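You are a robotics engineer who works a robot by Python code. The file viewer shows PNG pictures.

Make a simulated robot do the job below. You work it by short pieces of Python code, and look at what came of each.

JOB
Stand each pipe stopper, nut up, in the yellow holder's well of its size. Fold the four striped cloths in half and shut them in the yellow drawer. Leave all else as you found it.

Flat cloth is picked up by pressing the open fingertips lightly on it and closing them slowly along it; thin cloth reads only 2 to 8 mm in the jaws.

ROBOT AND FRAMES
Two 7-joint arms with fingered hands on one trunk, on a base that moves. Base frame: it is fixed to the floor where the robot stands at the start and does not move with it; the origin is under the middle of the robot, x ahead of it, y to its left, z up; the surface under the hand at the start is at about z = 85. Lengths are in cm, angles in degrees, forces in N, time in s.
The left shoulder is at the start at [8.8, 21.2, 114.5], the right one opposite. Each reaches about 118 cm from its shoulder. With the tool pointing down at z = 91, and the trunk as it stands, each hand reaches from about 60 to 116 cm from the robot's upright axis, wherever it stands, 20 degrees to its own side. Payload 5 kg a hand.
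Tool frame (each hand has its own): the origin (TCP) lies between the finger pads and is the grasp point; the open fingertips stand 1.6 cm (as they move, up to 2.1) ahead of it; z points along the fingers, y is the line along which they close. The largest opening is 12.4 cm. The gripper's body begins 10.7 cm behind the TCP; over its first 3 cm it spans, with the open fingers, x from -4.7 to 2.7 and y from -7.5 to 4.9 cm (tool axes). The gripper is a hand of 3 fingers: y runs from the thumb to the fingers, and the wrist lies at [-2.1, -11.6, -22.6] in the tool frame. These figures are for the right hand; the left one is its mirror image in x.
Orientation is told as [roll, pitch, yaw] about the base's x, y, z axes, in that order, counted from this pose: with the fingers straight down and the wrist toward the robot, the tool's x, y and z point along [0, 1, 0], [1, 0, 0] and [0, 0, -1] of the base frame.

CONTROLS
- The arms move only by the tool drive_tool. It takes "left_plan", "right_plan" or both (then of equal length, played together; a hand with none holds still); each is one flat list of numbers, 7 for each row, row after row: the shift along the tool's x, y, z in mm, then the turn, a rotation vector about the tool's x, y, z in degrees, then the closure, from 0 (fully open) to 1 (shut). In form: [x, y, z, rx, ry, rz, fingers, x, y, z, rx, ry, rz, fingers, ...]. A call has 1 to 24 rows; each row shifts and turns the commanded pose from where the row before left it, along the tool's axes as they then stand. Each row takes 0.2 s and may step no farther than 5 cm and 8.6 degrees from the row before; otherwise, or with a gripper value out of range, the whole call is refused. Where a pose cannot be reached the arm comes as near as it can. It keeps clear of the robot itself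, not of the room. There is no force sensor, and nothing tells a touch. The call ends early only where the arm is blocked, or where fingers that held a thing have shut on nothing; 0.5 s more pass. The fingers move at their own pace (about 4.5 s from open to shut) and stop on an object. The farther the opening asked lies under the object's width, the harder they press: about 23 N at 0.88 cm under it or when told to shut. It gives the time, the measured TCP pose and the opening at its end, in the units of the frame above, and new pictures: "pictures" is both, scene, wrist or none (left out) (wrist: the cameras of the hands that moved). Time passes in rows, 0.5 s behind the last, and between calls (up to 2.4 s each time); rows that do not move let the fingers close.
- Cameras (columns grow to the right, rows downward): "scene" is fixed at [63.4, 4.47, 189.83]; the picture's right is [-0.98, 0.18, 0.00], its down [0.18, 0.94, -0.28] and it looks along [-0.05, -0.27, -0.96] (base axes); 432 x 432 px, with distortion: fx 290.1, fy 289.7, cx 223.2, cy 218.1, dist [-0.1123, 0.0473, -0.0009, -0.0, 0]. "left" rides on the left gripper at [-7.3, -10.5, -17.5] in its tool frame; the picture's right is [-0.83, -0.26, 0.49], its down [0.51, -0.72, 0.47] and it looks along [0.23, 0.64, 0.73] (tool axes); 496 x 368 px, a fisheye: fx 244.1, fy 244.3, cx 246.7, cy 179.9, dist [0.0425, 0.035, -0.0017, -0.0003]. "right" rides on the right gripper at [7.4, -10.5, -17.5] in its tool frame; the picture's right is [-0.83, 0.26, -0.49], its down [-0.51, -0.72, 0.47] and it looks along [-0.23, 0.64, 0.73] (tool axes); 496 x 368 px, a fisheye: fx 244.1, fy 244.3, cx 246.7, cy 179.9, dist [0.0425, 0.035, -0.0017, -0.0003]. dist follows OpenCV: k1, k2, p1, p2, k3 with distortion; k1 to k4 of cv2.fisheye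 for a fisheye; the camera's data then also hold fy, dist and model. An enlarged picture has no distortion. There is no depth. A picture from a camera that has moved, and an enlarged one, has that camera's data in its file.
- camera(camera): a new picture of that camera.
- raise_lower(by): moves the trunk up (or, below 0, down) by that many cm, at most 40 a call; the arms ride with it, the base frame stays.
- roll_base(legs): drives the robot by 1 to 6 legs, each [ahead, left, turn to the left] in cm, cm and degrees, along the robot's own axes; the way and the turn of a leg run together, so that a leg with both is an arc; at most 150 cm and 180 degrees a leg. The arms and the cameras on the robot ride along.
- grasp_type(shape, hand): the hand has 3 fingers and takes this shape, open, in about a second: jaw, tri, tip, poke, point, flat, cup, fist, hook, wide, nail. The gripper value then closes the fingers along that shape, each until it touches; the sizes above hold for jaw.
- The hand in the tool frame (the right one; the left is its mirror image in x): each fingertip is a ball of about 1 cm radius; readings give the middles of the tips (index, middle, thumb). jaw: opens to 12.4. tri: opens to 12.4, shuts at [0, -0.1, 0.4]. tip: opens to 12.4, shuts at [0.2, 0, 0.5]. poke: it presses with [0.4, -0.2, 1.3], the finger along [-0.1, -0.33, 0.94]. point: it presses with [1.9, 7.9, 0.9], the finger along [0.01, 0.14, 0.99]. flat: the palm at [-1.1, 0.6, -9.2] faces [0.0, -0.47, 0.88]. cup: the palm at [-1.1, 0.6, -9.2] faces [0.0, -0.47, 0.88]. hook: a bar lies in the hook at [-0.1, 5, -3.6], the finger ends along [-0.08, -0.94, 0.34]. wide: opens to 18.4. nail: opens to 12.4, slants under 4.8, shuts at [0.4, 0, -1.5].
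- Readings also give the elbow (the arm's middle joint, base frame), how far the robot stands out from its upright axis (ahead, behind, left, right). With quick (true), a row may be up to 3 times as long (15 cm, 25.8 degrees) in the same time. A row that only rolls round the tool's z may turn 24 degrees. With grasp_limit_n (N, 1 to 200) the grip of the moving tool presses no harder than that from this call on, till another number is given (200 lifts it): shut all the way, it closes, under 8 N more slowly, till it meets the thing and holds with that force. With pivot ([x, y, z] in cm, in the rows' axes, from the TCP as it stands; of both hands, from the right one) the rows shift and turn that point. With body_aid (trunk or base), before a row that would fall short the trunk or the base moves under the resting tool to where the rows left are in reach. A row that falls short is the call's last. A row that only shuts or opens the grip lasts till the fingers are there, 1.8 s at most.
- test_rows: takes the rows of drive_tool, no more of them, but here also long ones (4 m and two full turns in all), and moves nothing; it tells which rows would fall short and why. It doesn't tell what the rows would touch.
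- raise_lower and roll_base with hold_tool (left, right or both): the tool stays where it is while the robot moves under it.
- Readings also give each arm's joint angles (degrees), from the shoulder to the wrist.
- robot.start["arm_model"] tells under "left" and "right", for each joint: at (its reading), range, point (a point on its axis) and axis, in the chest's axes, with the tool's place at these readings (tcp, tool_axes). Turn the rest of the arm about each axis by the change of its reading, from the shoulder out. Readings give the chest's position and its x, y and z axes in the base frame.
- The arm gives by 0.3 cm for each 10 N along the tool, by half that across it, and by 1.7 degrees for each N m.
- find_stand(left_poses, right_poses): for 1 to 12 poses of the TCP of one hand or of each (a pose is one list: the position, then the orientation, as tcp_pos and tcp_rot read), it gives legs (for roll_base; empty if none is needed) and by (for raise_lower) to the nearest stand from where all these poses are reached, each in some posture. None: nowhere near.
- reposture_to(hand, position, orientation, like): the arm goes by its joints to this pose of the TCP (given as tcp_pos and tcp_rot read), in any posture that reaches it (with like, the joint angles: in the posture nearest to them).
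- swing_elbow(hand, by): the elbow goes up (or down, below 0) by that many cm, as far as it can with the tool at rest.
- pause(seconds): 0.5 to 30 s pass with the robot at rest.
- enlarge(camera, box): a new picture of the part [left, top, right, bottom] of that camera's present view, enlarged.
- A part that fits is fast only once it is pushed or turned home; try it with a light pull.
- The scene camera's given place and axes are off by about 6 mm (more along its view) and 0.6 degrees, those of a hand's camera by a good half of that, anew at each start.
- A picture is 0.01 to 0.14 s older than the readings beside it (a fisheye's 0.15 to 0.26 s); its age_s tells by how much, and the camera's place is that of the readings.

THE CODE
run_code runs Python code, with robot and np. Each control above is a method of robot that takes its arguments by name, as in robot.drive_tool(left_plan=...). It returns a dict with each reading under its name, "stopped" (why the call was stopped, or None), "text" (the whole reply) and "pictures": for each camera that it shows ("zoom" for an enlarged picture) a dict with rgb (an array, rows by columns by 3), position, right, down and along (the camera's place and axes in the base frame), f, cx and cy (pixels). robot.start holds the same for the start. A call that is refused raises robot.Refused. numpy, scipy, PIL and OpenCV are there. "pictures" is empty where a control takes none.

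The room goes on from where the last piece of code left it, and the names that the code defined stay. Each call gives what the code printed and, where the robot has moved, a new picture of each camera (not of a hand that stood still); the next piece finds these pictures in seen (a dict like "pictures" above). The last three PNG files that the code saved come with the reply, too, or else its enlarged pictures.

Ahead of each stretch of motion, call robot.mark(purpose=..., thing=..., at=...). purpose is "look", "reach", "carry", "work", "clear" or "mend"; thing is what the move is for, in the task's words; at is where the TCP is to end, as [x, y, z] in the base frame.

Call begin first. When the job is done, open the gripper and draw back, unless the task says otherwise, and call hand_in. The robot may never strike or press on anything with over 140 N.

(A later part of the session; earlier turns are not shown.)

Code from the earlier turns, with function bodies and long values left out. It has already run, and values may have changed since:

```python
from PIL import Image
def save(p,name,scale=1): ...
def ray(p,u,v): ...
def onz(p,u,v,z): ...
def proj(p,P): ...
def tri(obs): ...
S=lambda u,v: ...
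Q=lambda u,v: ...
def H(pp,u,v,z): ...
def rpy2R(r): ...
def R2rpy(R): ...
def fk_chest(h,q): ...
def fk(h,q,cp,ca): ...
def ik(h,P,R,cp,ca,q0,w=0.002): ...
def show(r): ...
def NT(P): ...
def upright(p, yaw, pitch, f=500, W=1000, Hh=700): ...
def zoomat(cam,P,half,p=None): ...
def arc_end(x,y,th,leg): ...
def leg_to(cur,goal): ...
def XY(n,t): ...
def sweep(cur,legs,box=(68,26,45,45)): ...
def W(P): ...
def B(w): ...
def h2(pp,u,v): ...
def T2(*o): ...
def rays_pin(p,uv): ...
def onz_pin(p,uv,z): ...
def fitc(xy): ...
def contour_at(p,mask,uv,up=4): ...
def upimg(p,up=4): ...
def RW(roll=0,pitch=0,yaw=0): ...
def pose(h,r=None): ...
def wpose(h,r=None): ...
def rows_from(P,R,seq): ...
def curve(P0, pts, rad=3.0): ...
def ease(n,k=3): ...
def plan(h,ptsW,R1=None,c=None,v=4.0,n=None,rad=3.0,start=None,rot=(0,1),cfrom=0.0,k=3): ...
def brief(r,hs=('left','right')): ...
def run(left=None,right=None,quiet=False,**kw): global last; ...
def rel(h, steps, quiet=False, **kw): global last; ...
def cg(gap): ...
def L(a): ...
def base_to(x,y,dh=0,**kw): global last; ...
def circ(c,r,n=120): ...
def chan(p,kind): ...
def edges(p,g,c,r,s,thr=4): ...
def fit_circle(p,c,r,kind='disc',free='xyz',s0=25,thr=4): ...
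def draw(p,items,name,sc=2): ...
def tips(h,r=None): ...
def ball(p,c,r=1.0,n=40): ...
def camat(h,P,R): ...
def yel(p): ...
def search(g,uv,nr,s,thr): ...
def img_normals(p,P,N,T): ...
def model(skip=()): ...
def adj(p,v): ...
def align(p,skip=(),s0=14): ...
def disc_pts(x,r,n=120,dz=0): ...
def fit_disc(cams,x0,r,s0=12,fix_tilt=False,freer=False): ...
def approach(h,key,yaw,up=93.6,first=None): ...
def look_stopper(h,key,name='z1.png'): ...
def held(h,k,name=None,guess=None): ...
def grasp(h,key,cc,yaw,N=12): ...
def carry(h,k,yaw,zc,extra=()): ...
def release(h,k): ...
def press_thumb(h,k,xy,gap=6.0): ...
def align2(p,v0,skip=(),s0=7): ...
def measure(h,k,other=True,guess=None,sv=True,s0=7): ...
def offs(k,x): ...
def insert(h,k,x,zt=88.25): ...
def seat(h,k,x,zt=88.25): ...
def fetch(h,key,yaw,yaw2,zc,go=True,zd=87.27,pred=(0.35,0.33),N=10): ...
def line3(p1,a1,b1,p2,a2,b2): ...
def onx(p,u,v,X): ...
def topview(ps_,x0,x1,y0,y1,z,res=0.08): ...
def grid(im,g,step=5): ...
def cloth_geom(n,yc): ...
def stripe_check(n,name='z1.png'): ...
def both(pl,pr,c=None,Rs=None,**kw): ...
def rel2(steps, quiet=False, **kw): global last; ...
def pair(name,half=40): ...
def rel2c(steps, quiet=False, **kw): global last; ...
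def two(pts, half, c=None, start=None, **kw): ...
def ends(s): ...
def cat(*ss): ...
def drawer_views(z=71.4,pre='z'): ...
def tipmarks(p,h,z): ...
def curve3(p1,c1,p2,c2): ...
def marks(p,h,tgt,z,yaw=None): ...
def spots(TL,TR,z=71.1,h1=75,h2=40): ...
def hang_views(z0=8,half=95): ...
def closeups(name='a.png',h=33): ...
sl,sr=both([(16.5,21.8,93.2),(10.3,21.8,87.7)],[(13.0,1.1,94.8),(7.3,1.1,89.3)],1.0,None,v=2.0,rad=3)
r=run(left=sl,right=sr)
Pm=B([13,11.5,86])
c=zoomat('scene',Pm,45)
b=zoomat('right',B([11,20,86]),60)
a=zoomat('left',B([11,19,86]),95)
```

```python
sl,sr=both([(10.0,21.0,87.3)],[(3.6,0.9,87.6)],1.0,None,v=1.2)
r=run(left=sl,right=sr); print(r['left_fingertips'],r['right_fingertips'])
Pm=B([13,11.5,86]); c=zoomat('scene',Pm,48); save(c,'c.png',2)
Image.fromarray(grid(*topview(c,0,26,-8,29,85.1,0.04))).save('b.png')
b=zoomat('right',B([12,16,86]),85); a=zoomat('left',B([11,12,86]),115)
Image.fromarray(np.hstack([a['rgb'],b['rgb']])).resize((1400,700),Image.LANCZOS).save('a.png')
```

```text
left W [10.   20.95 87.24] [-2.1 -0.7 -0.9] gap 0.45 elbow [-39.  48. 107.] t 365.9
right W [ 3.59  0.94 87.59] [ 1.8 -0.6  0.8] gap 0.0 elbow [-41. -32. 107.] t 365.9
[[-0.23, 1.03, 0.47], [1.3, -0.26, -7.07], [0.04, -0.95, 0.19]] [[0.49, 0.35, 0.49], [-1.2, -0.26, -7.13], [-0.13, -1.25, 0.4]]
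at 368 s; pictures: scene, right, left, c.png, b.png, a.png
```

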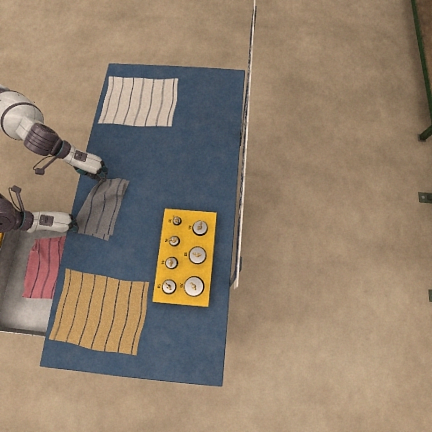

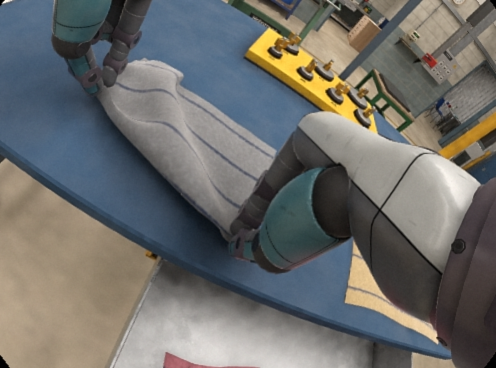

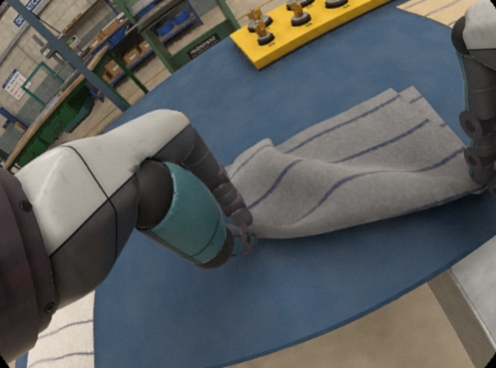

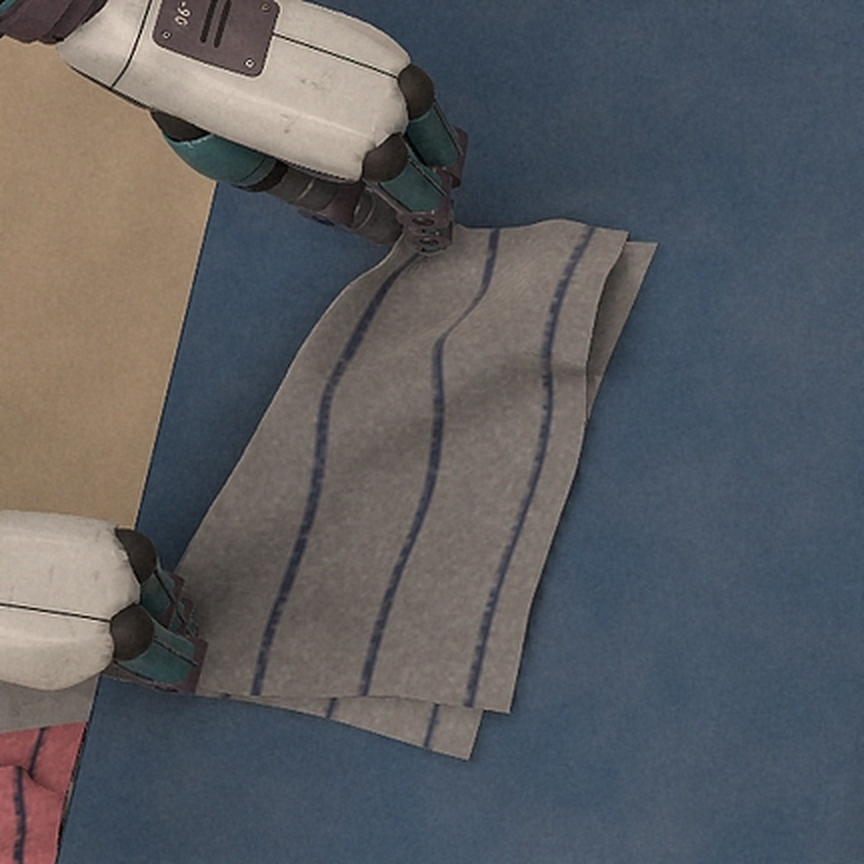

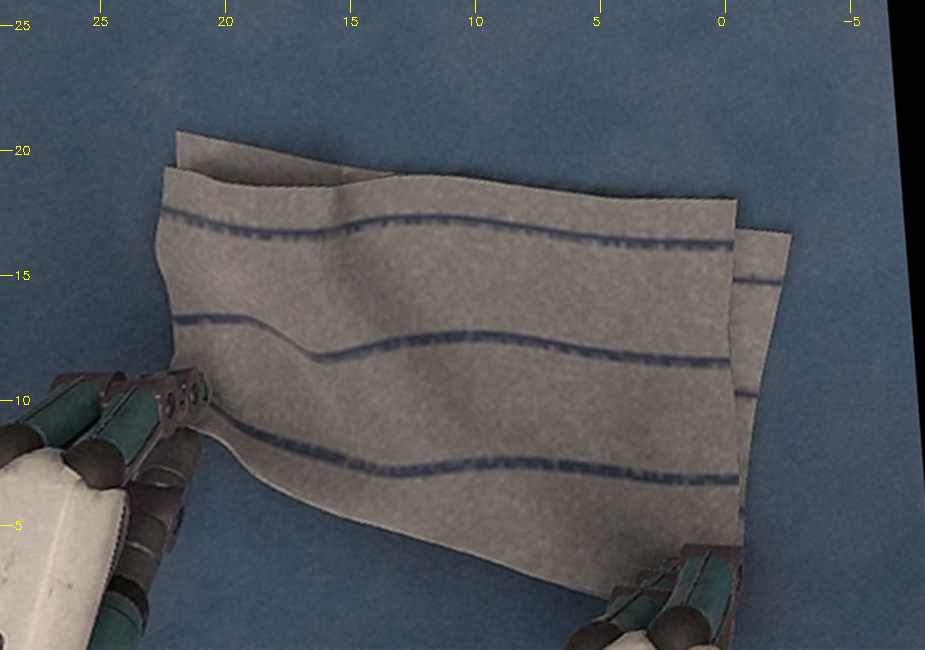

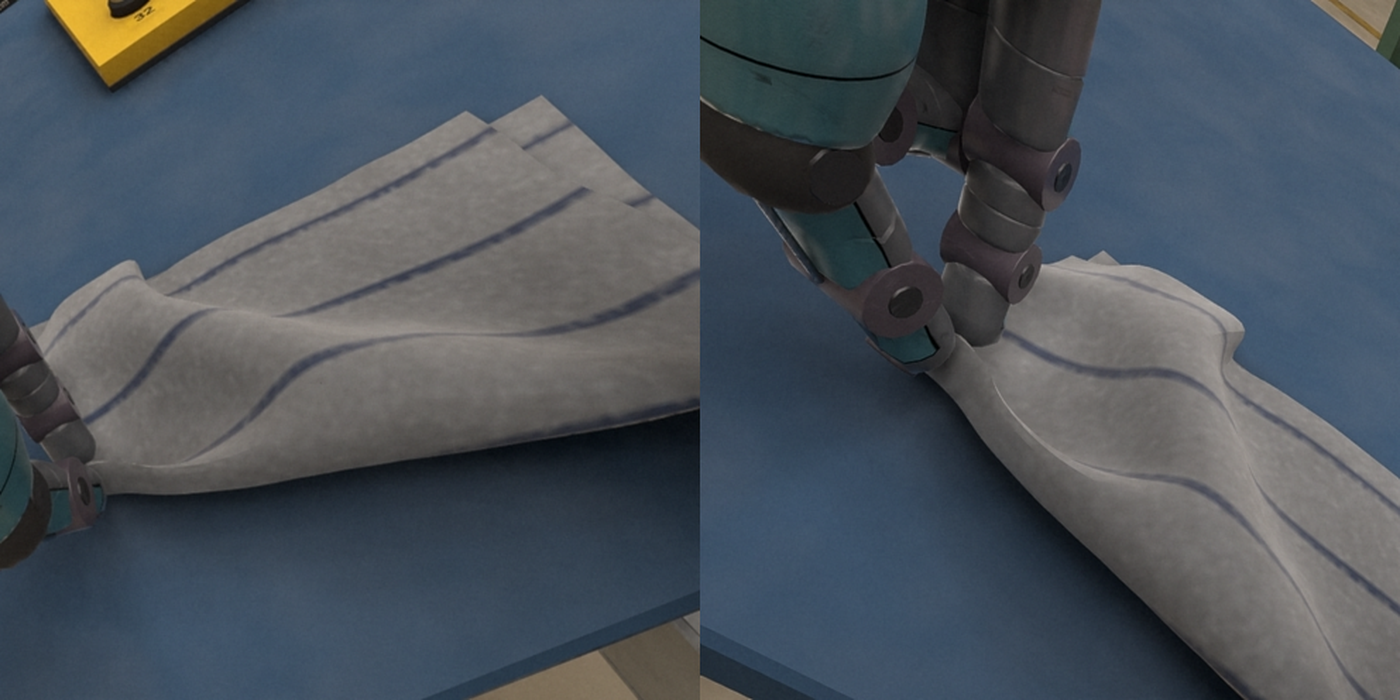

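```python
robot.mark(purpose='carry',thing='grey striped cloth',at=L(B([-20.8,-23.4,74.5])))
pl=[(7.5,21.0,97.0),(5.0,19.0,107.0),(-4.0,-1.0,106.0),(-5.8,-2.6,96.0),(-6.6,-2.6,91.6),(-8.4,-2.6,89.7)]
pr=[(6.0,0.1,96.0),(5.0,-1.9,105.5),(-3.6,-21.9,104.5),(-4.0,-23.5,95.0),(-4.2,-23.5,91.2),(-4.6,-23.5,89.4)]
sl,sr=both(pl,pr,1.0,None,v=3.6,rad=6,k=5)
print(len(sl))
r=run(left=sl,right=sr); print(r['left_fingertips'],r['right_fingertips'])
a,b,c=hang_views(11,110)
```

```text
20
left W [-8.48 -2.55 89.59] [-2.2 -0.8 -1. ] gap 0.45 elbow [-39.  40. 103.] t 372.3
right W [ -4.57 -23.53  89.39] [ 1.8 -0.4  0.8] gap 0.0 elbow [-55. -49. 113.] t 372.3
[[-0.23, 1.03, 0.47], [1.3, -0.26, -7.07], [0.04, -0.95, 0.19]] [[0.49, 0.35, 0.49], [-1.2, -0.26, -7.13], [-0.07, -1.17, 0.41]]
at 372 s; pictures: scene, right, left, a.png, b.png, c.png
```

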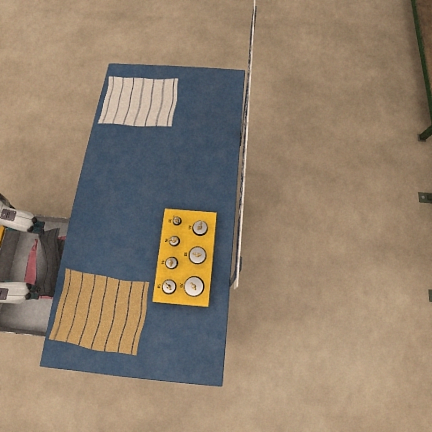

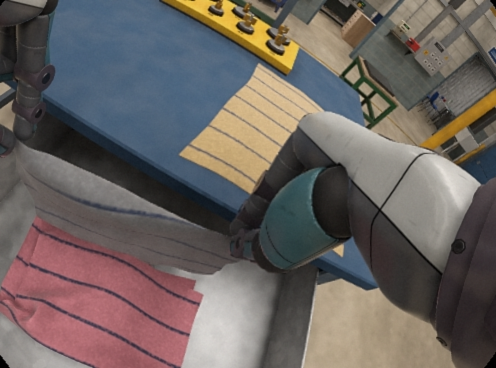

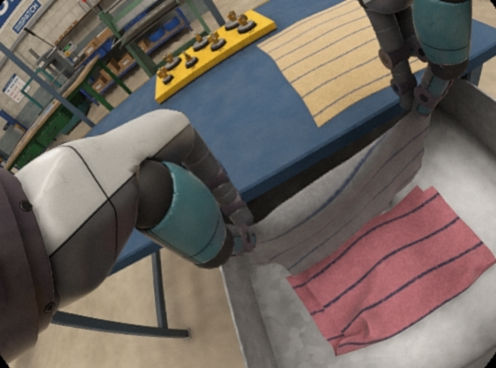

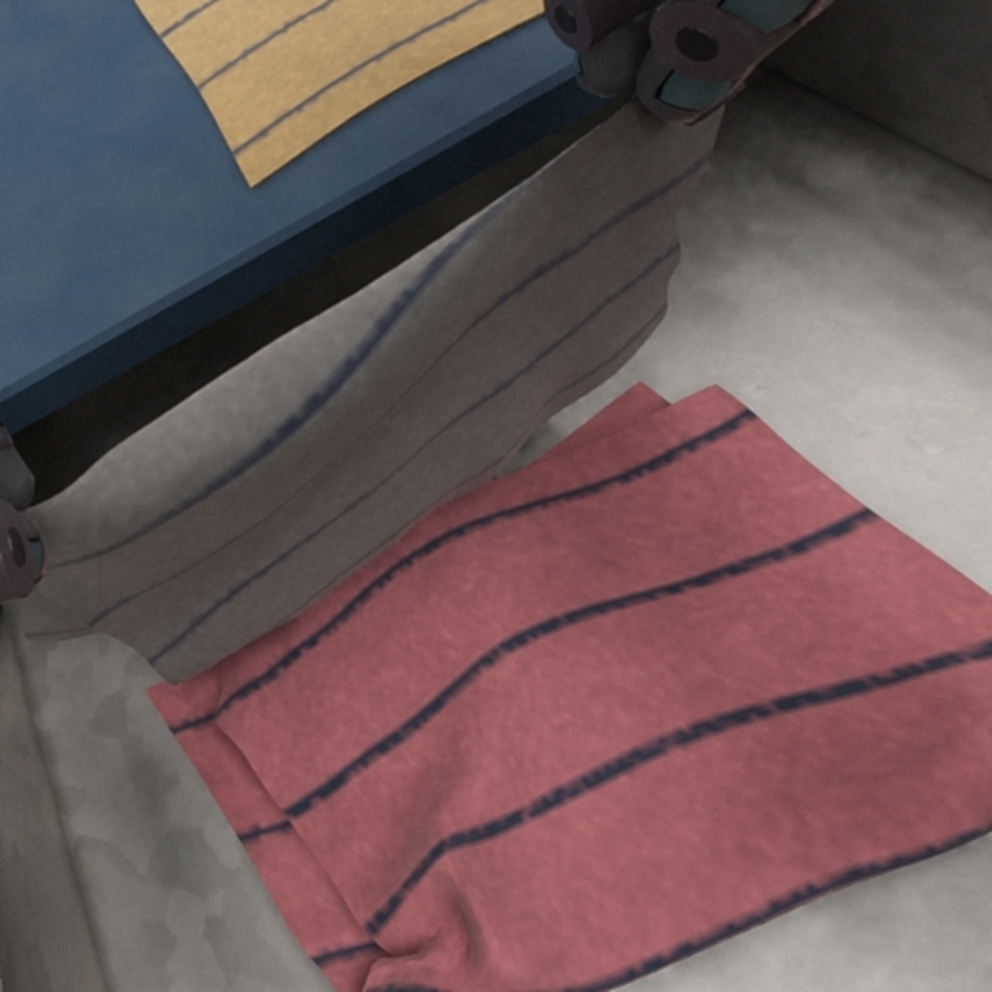

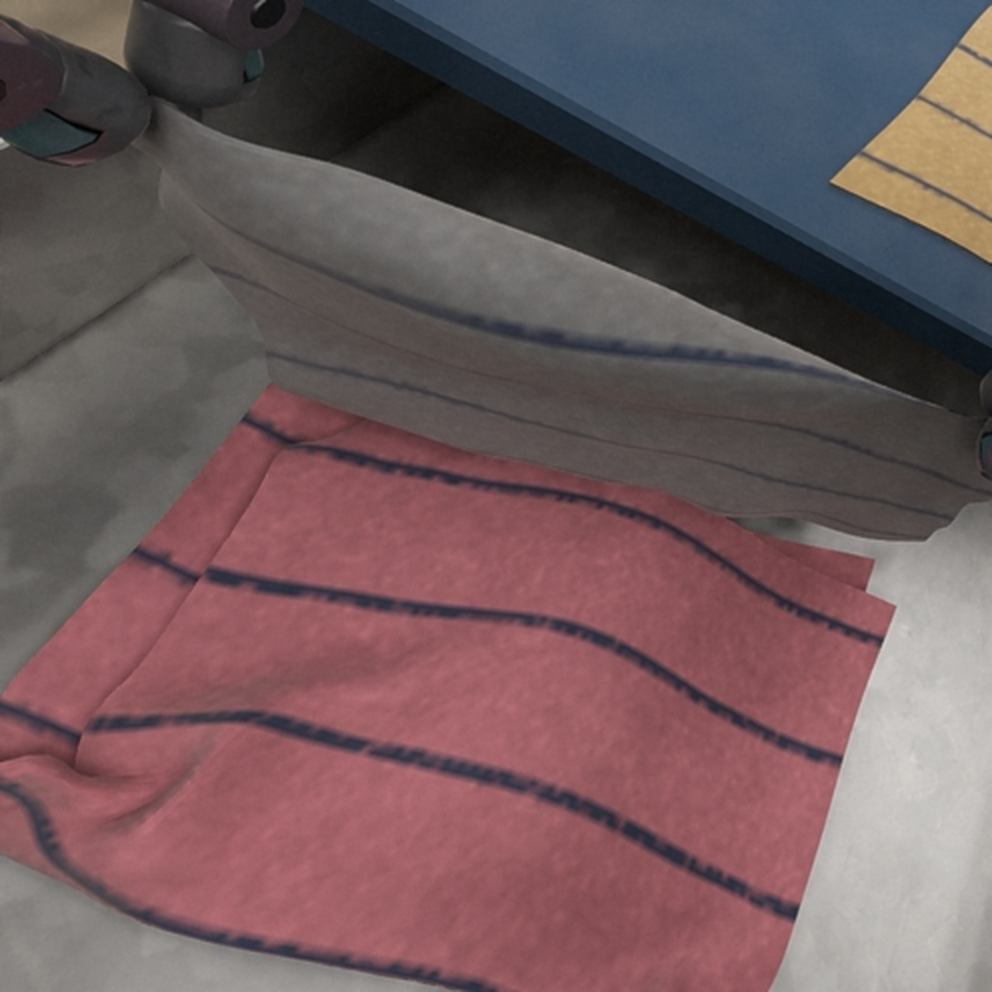

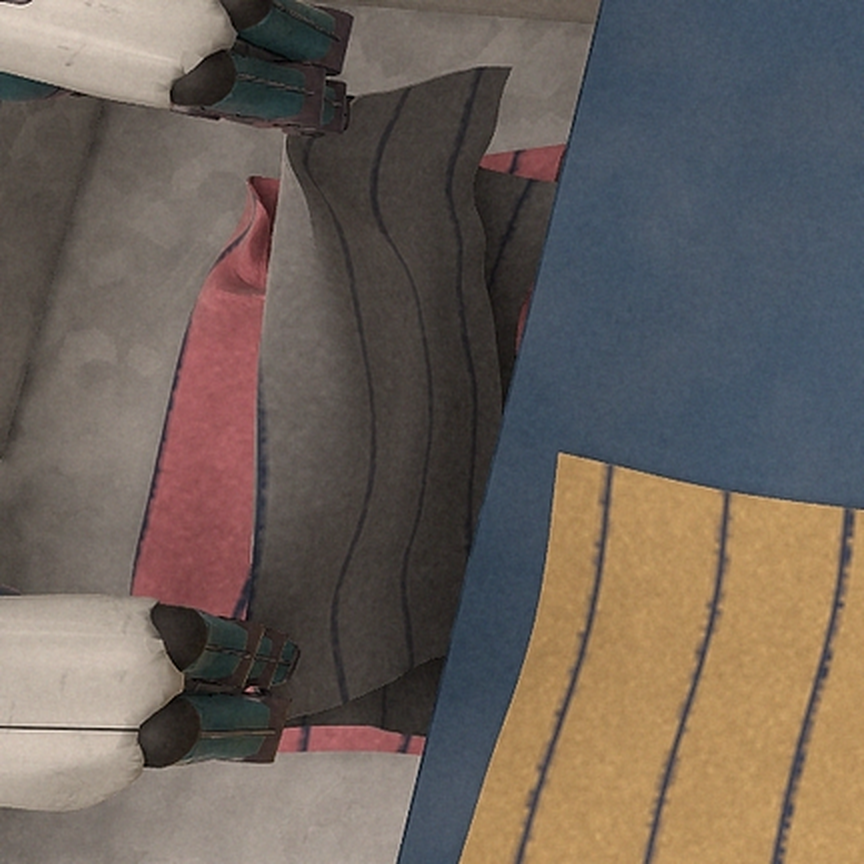

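```python
sl,sr=both([(-8.9,-2.6,88.0),(-8.6,-2.6,85.2),(-11.3,-2.7,82.5)],[(-6.2,-23.5,88.0),(-8.0,-23.5,86.8),(-11.0,-23.5,84.2)],1.0,None,v=1.5,rad=1)
r=run(left=sl,right=sr); print(r['left_fingertips'],r['right_fingertips'])
a,b,c=hang_views(7,120)
```

```text
left W [-11.31  -2.72  82.54] [-2.2 -0.9 -1.1] gap 0.45 elbow [-42.  40. 100.] t 376.7
right W [-11.01 -23.56  84.24] [ 1.8 -0.6  0.8] gap 0.0 elbow [-59. -51. 112.] t 376.7
[[-0.23, 1.03, 0.47], [1.3, -0.26, -7.07], [0.04, -0.95, 0.19]] [[0.49, 0.35, 0.49], [-1.2, -0.26, -7.13], [-0.07, -1.17, 0.41]]
at 377 s; pictures: scene, right, left, a.png, b.png, c.png
```

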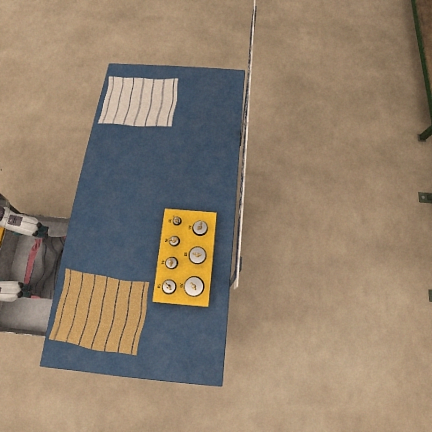

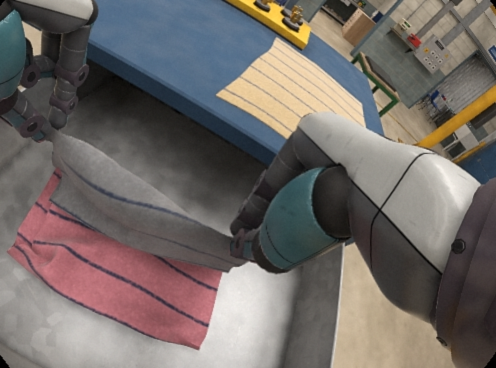

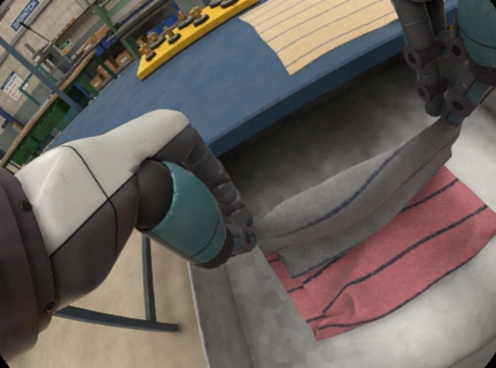

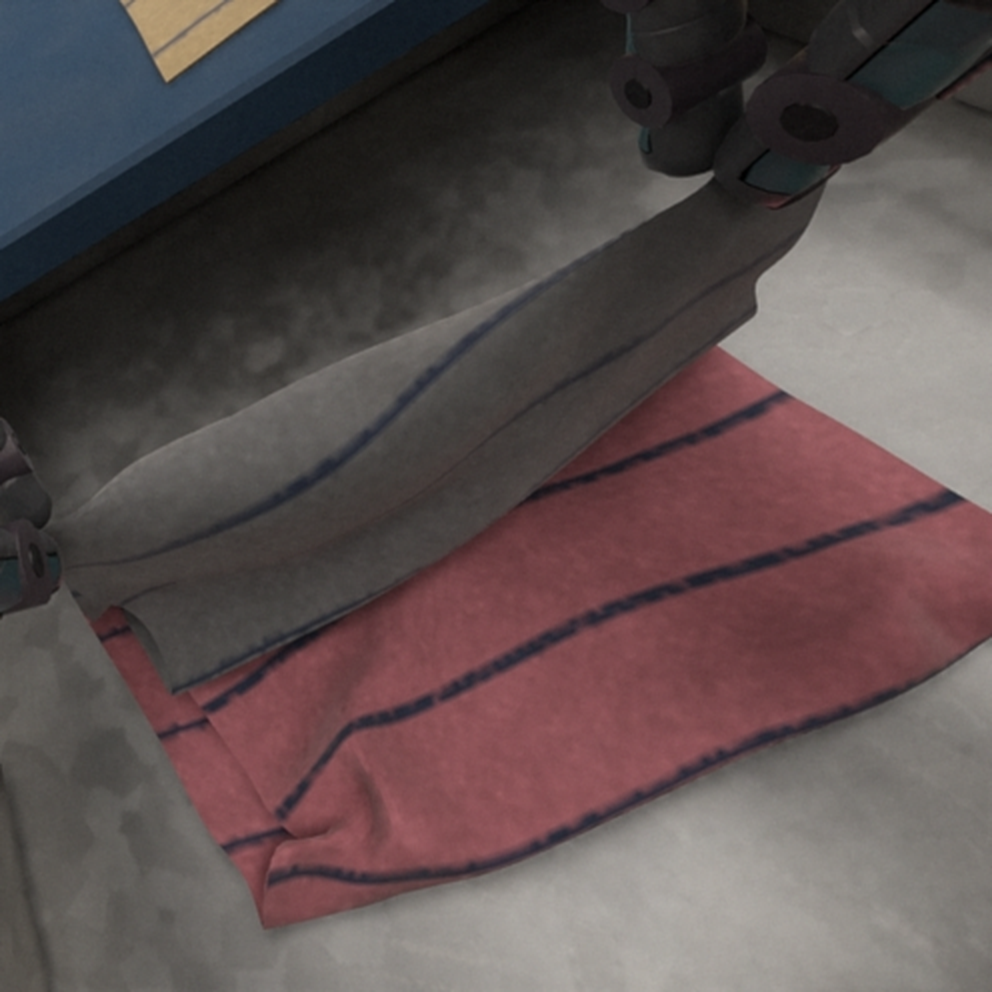

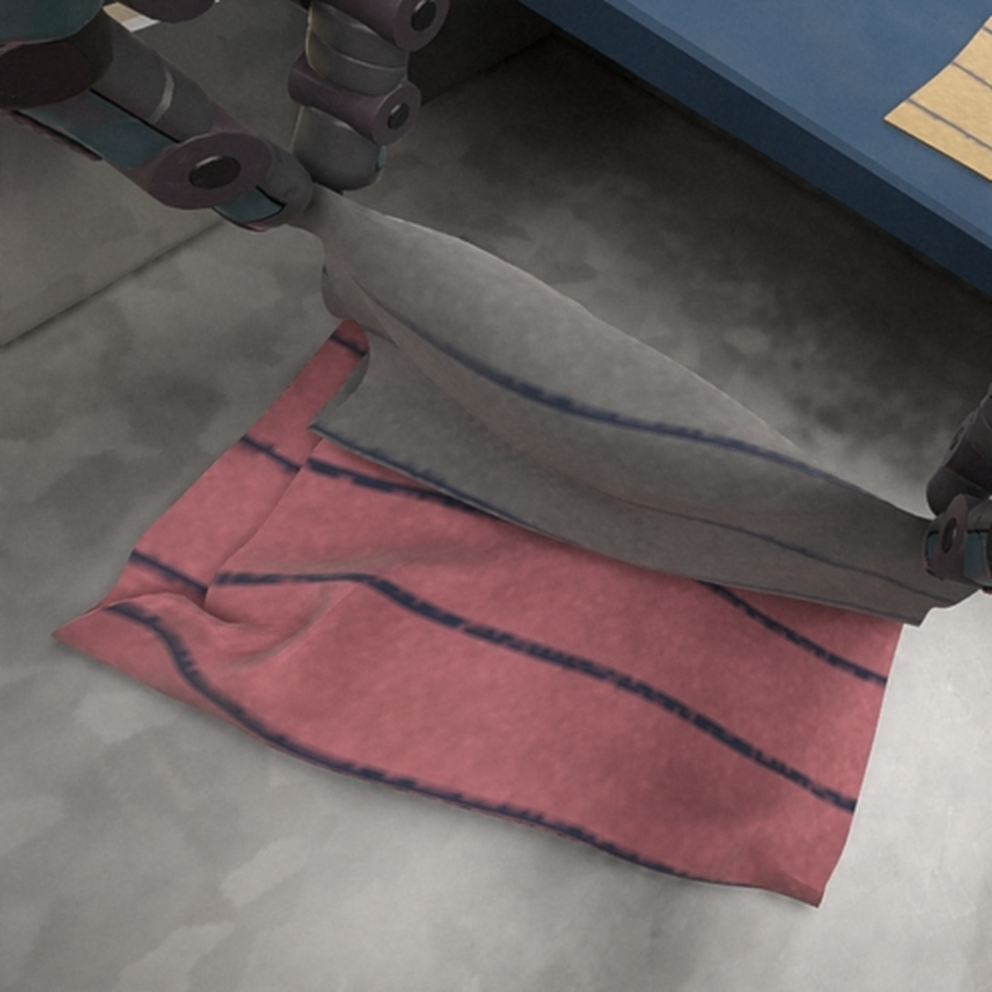

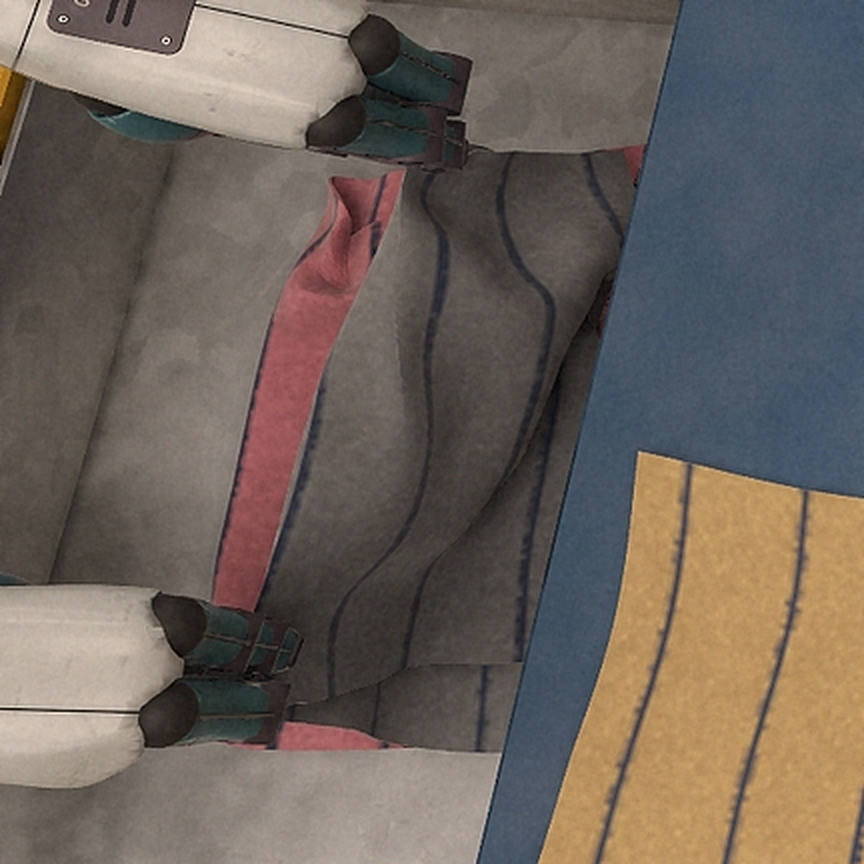

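```python
sl,sr=both([(-16.5,-3.0,77.0),(-18.9,-3.4,74.8)],[(-18.5,-23.7,77.2),(-22.0,-23.8,74.8)],1.0,None,v=1.8,rad=2)
r=run(left=sl,right=sr); print(r['left_fingertips'],r['right_fingertips'])
def dviews(z=72.0,x0=-27):
    pa=zoomat('right',B([-13,-14,z]),140); pb=zoomat('left',B([-13,-14,z]),140); c=zoomat('scene',B([-15,-14,z]),45)
    ims=[grid(*topview(p,x0,0,-32,4,z,0.06)) for p in (pb,pa)]
    Image.fromarray(np.hstack(ims)).save('b.png'); save(c,'c.png',2)
    Image.fromarray(np.hstack([pb['rgb'],pa['rgb']])).resize((1400,700),Image.LANCZOS).save('a.png'); return pb,pa,c
pb,pa,c=dviews(72.0)
```

```text
left W [-18.96  -3.32  74.79] [-2.2 -0.8 -1.1] gap 0.45 elbow [-48.  41.  96.] t 381.8
right W [-21.99 -23.82  74.81] [ 1.8 -0.6  0.8] gap 0.0 elbow [-67. -53. 112.] t 381.8
[[-0.23, 1.03, 0.47], [1.3, -0.26, -7.07], [0.04, -0.95, 0.19]] [[0.49, 0.35, 0.49], [-1.2, -0.26, -7.13], [-0.07, -1.17, 0.41]]
at 382 s; pictures: scene, right, left, b.png, c.png, a.png
```

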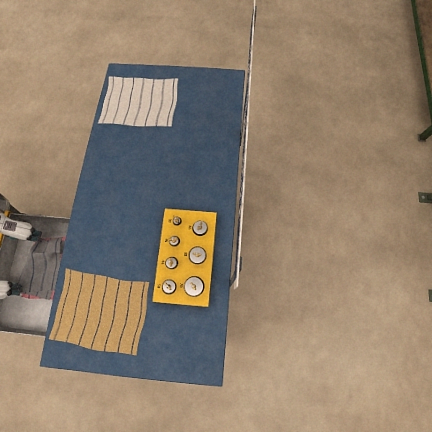

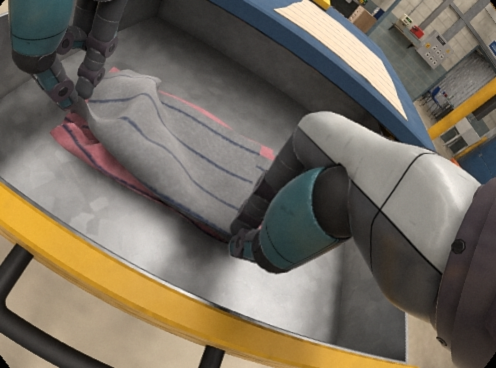

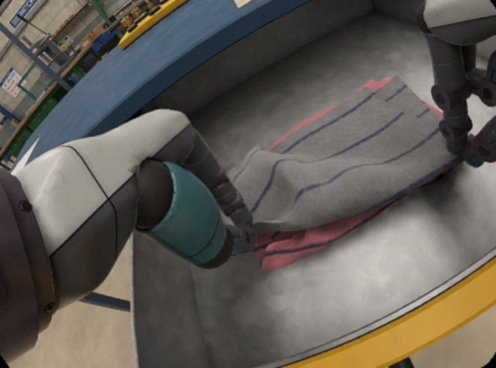

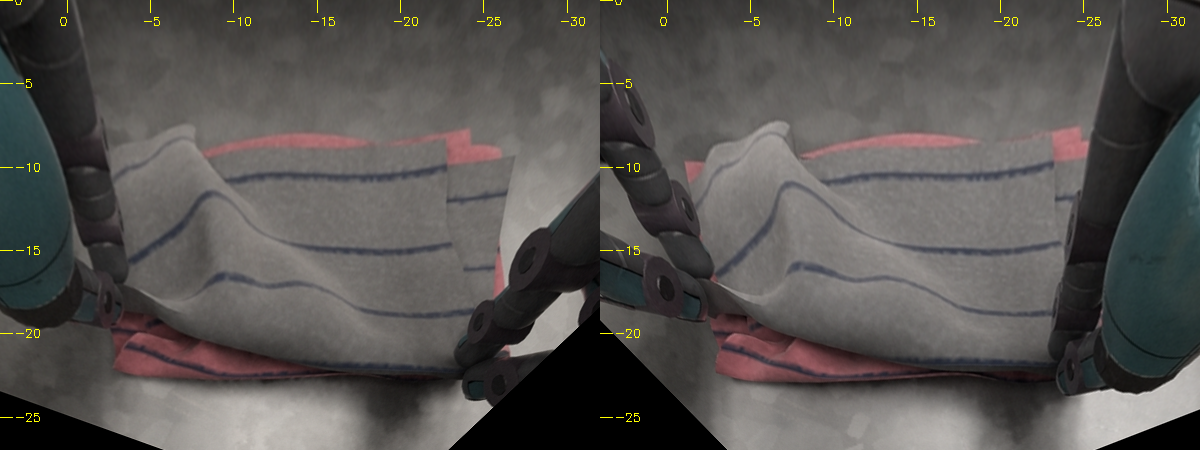

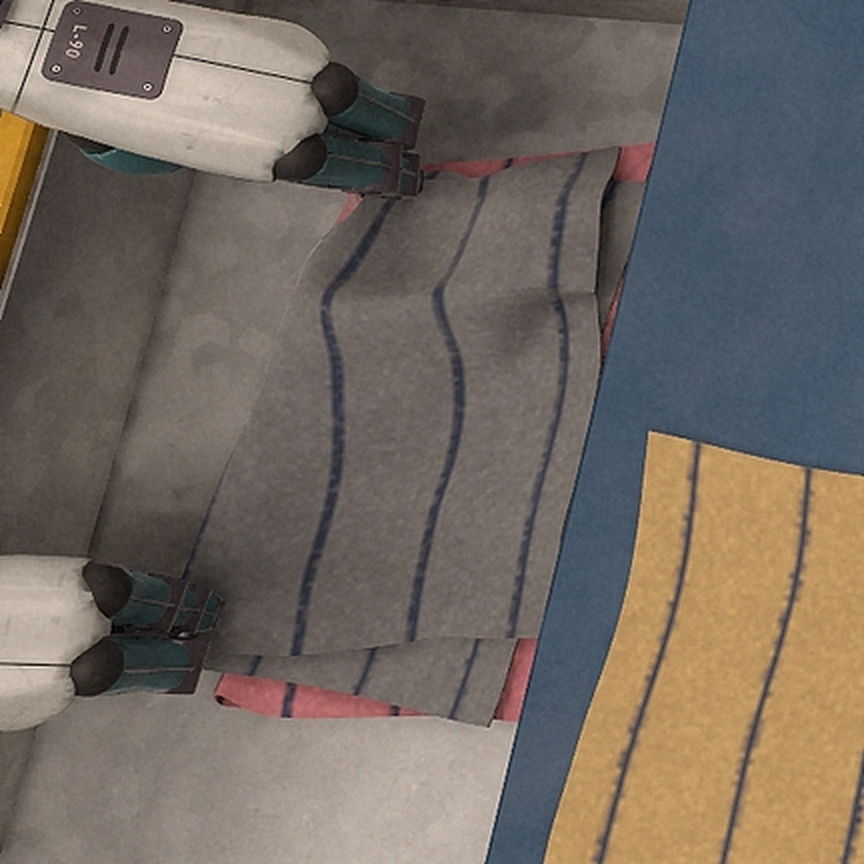

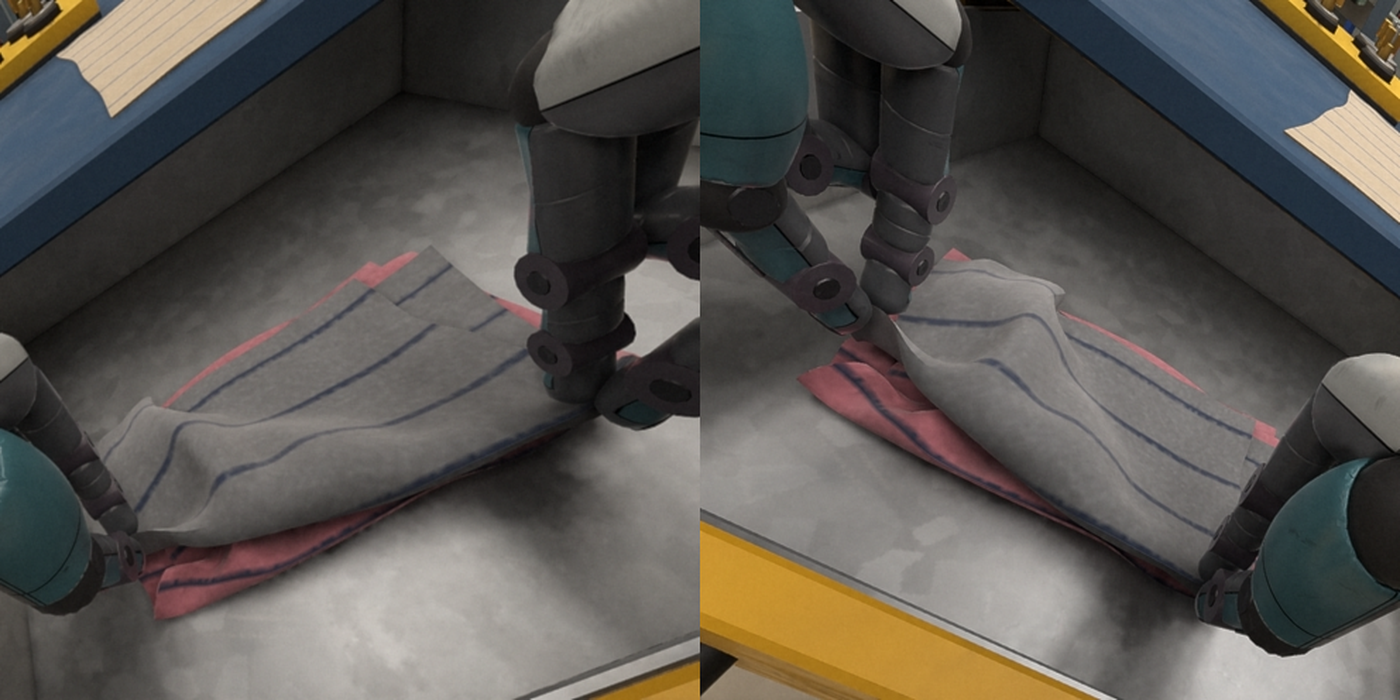

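```python
robot.mark(purpose='mend',thing='grey striped cloth',at=L(B([-10.5,-1.5,78.5])))
Pl,Rl=pose('left')
sl=[(B([-19.3,-3.3,74.6]),Rl,cg(1.6)),(B([-19.8,-3.3,74.6]),Rl,cg(2.8))]
sl+=plan('left',[(-19.8,-3.2,78.8),(-11.5,-1.5,79.3)],RW(0,-0.5,0),cg(1.6),start=(sl[-1][0],Rl),v=2.5,cfrom=0.35)
sl=[(P,R,(c_ if c_!=1.0 else cg(2.8))) for P,R,c_ in sl]
r=run(left=sl)
pb,pa,c=dviews(72.0)
fa=zoomat('right',B([-13,-6,74]),50); fb=zoomat('left',B([-13,-6,74]),95); Image.fromarray(np.hstack([fb['rgb'],fa['rgb']])).resize((1400,700),Image.LANCZOS).save('a.png')
```

```text
left W [-11.49  -1.57  79.29] [-0.1 -0.4  0.1] gap 1.4 elbow [-43.  40. 100.] t 384.3
at 384 s; pictures: scene, left, b.png, c.png, a.png
```

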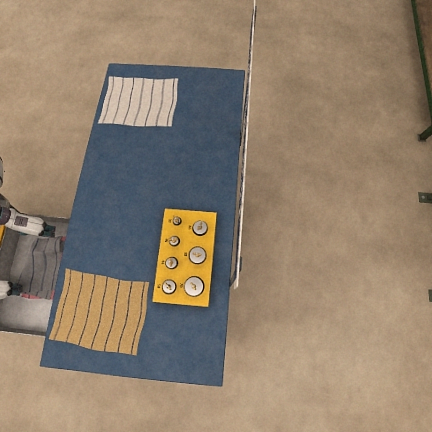

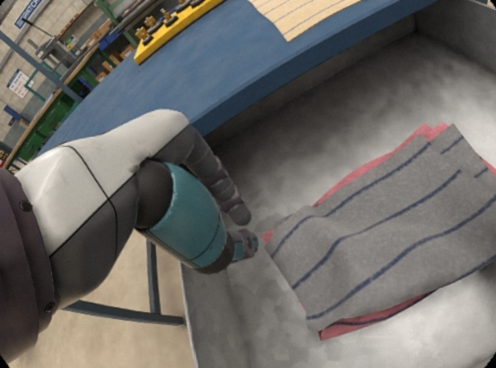

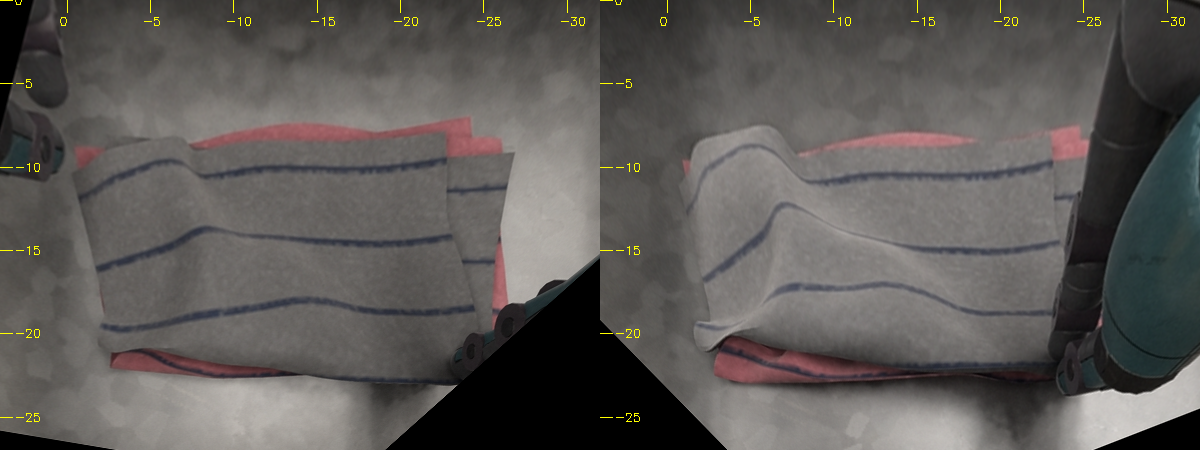

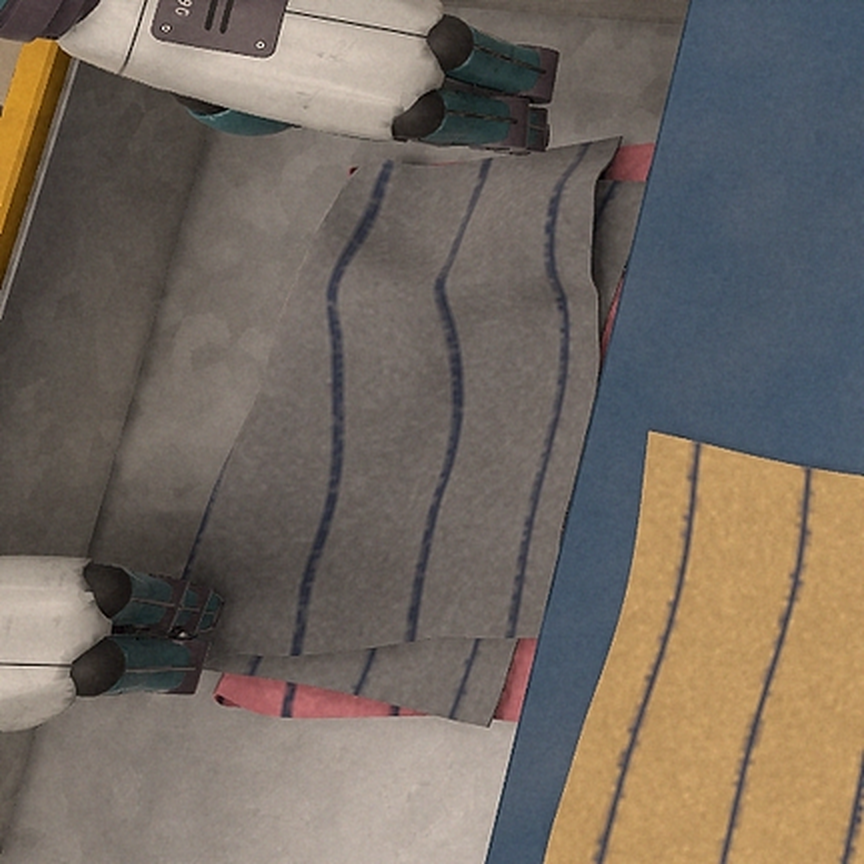

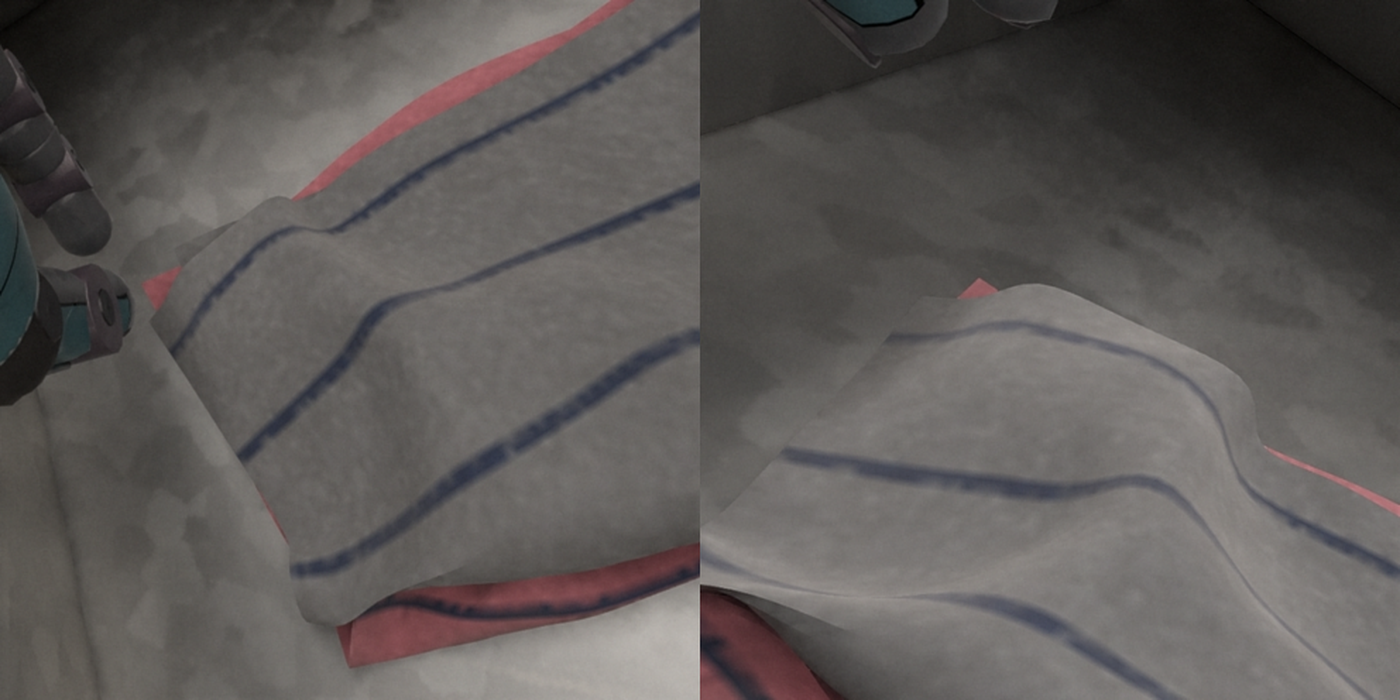

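```python
print(wpose('left'),wpose('right'))
dviews(72)
```

```text
(array([-11.49,  -1.57,  79.29]), array([-0.1, -0.4,  0.1])) (array([-21.98, -23.83,  74.79]), array([ 1.8, -0.5,  0.8]))
at 384 s; pictures: b.png, c.png, a.png
```

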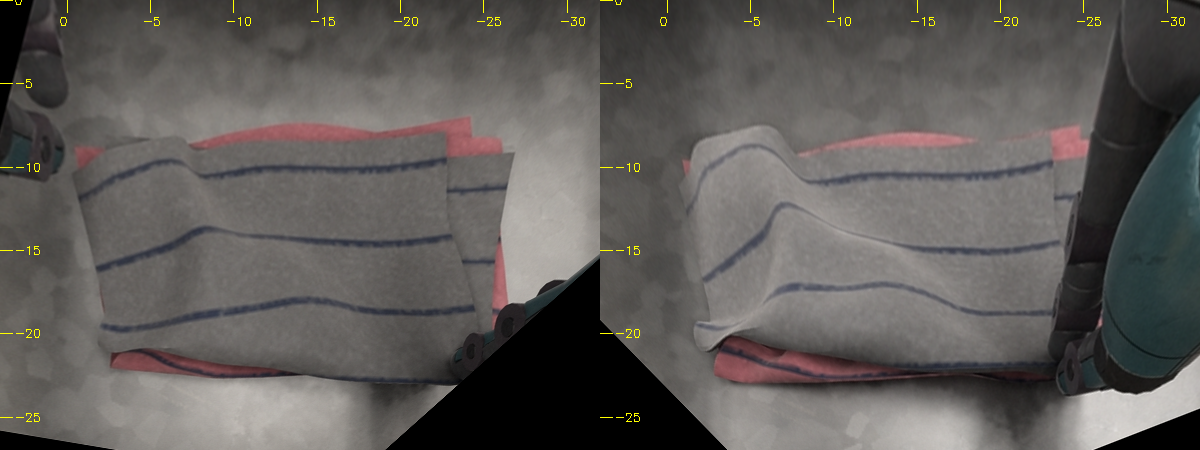

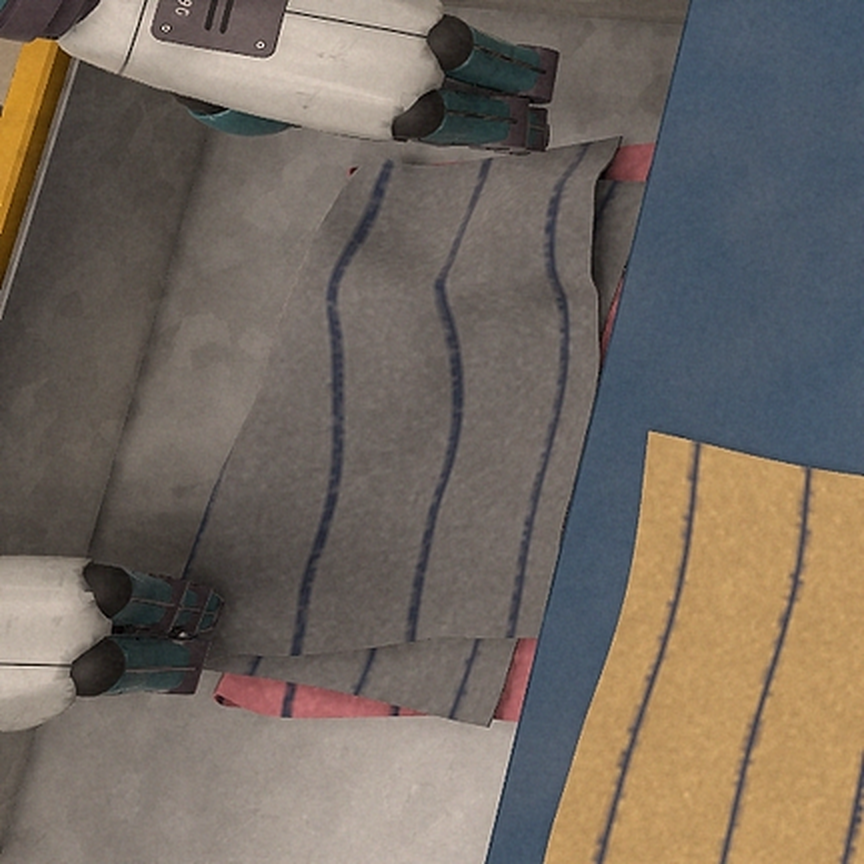

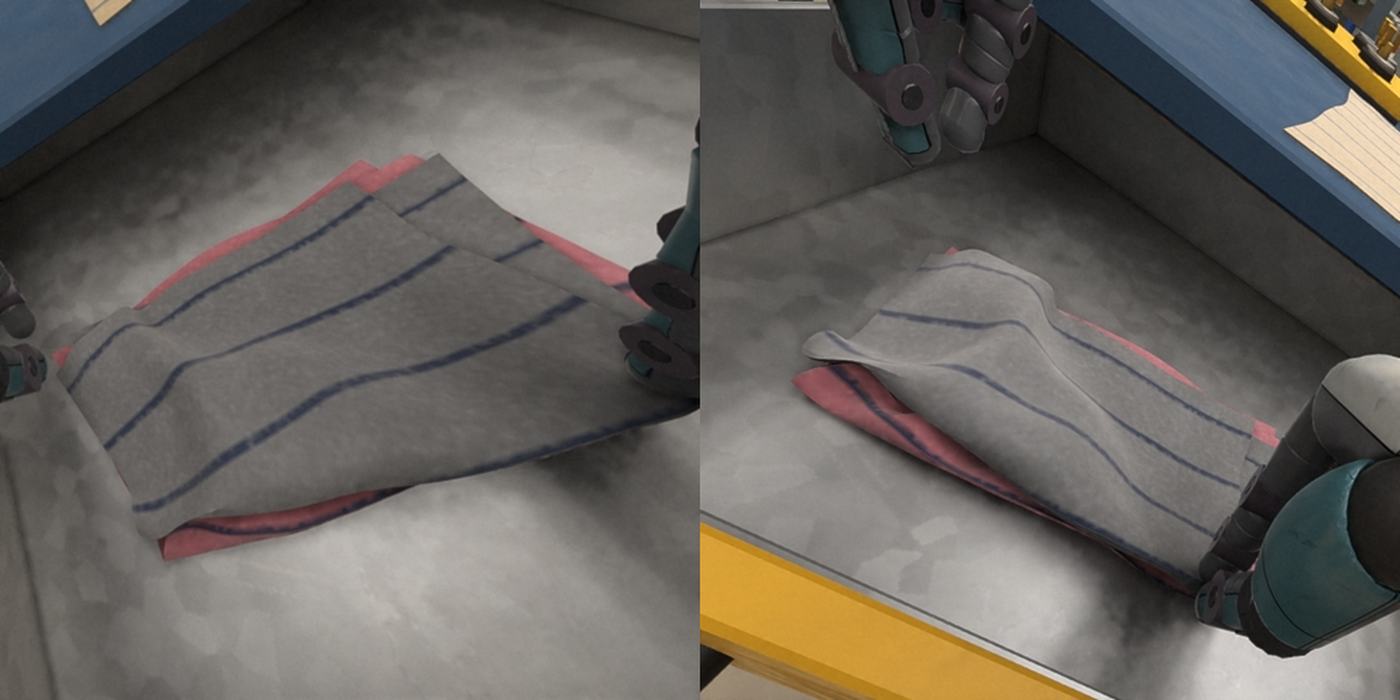

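```python
robot.mark(purpose='mend',thing='grey striped cloth',at=L(B([-10.4,-4.2,73.9])))
s=plan('left',[[-10.6,0.3,76.0],[-10.4,0.3,73.9],[-10.4,-4.2,73.9]],None,cg(1.5),v=1.6,rad=1.0)
r=run(left=s)
dviews(72)
```

```text
left W [-10.36  -4.13  73.87] [ 0.  -0.4  0.1] gap 1.6 elbow [-44.  37.  98.] t 386.5
at 386 s; pictures: scene, left, b.png, c.png, a.png
```

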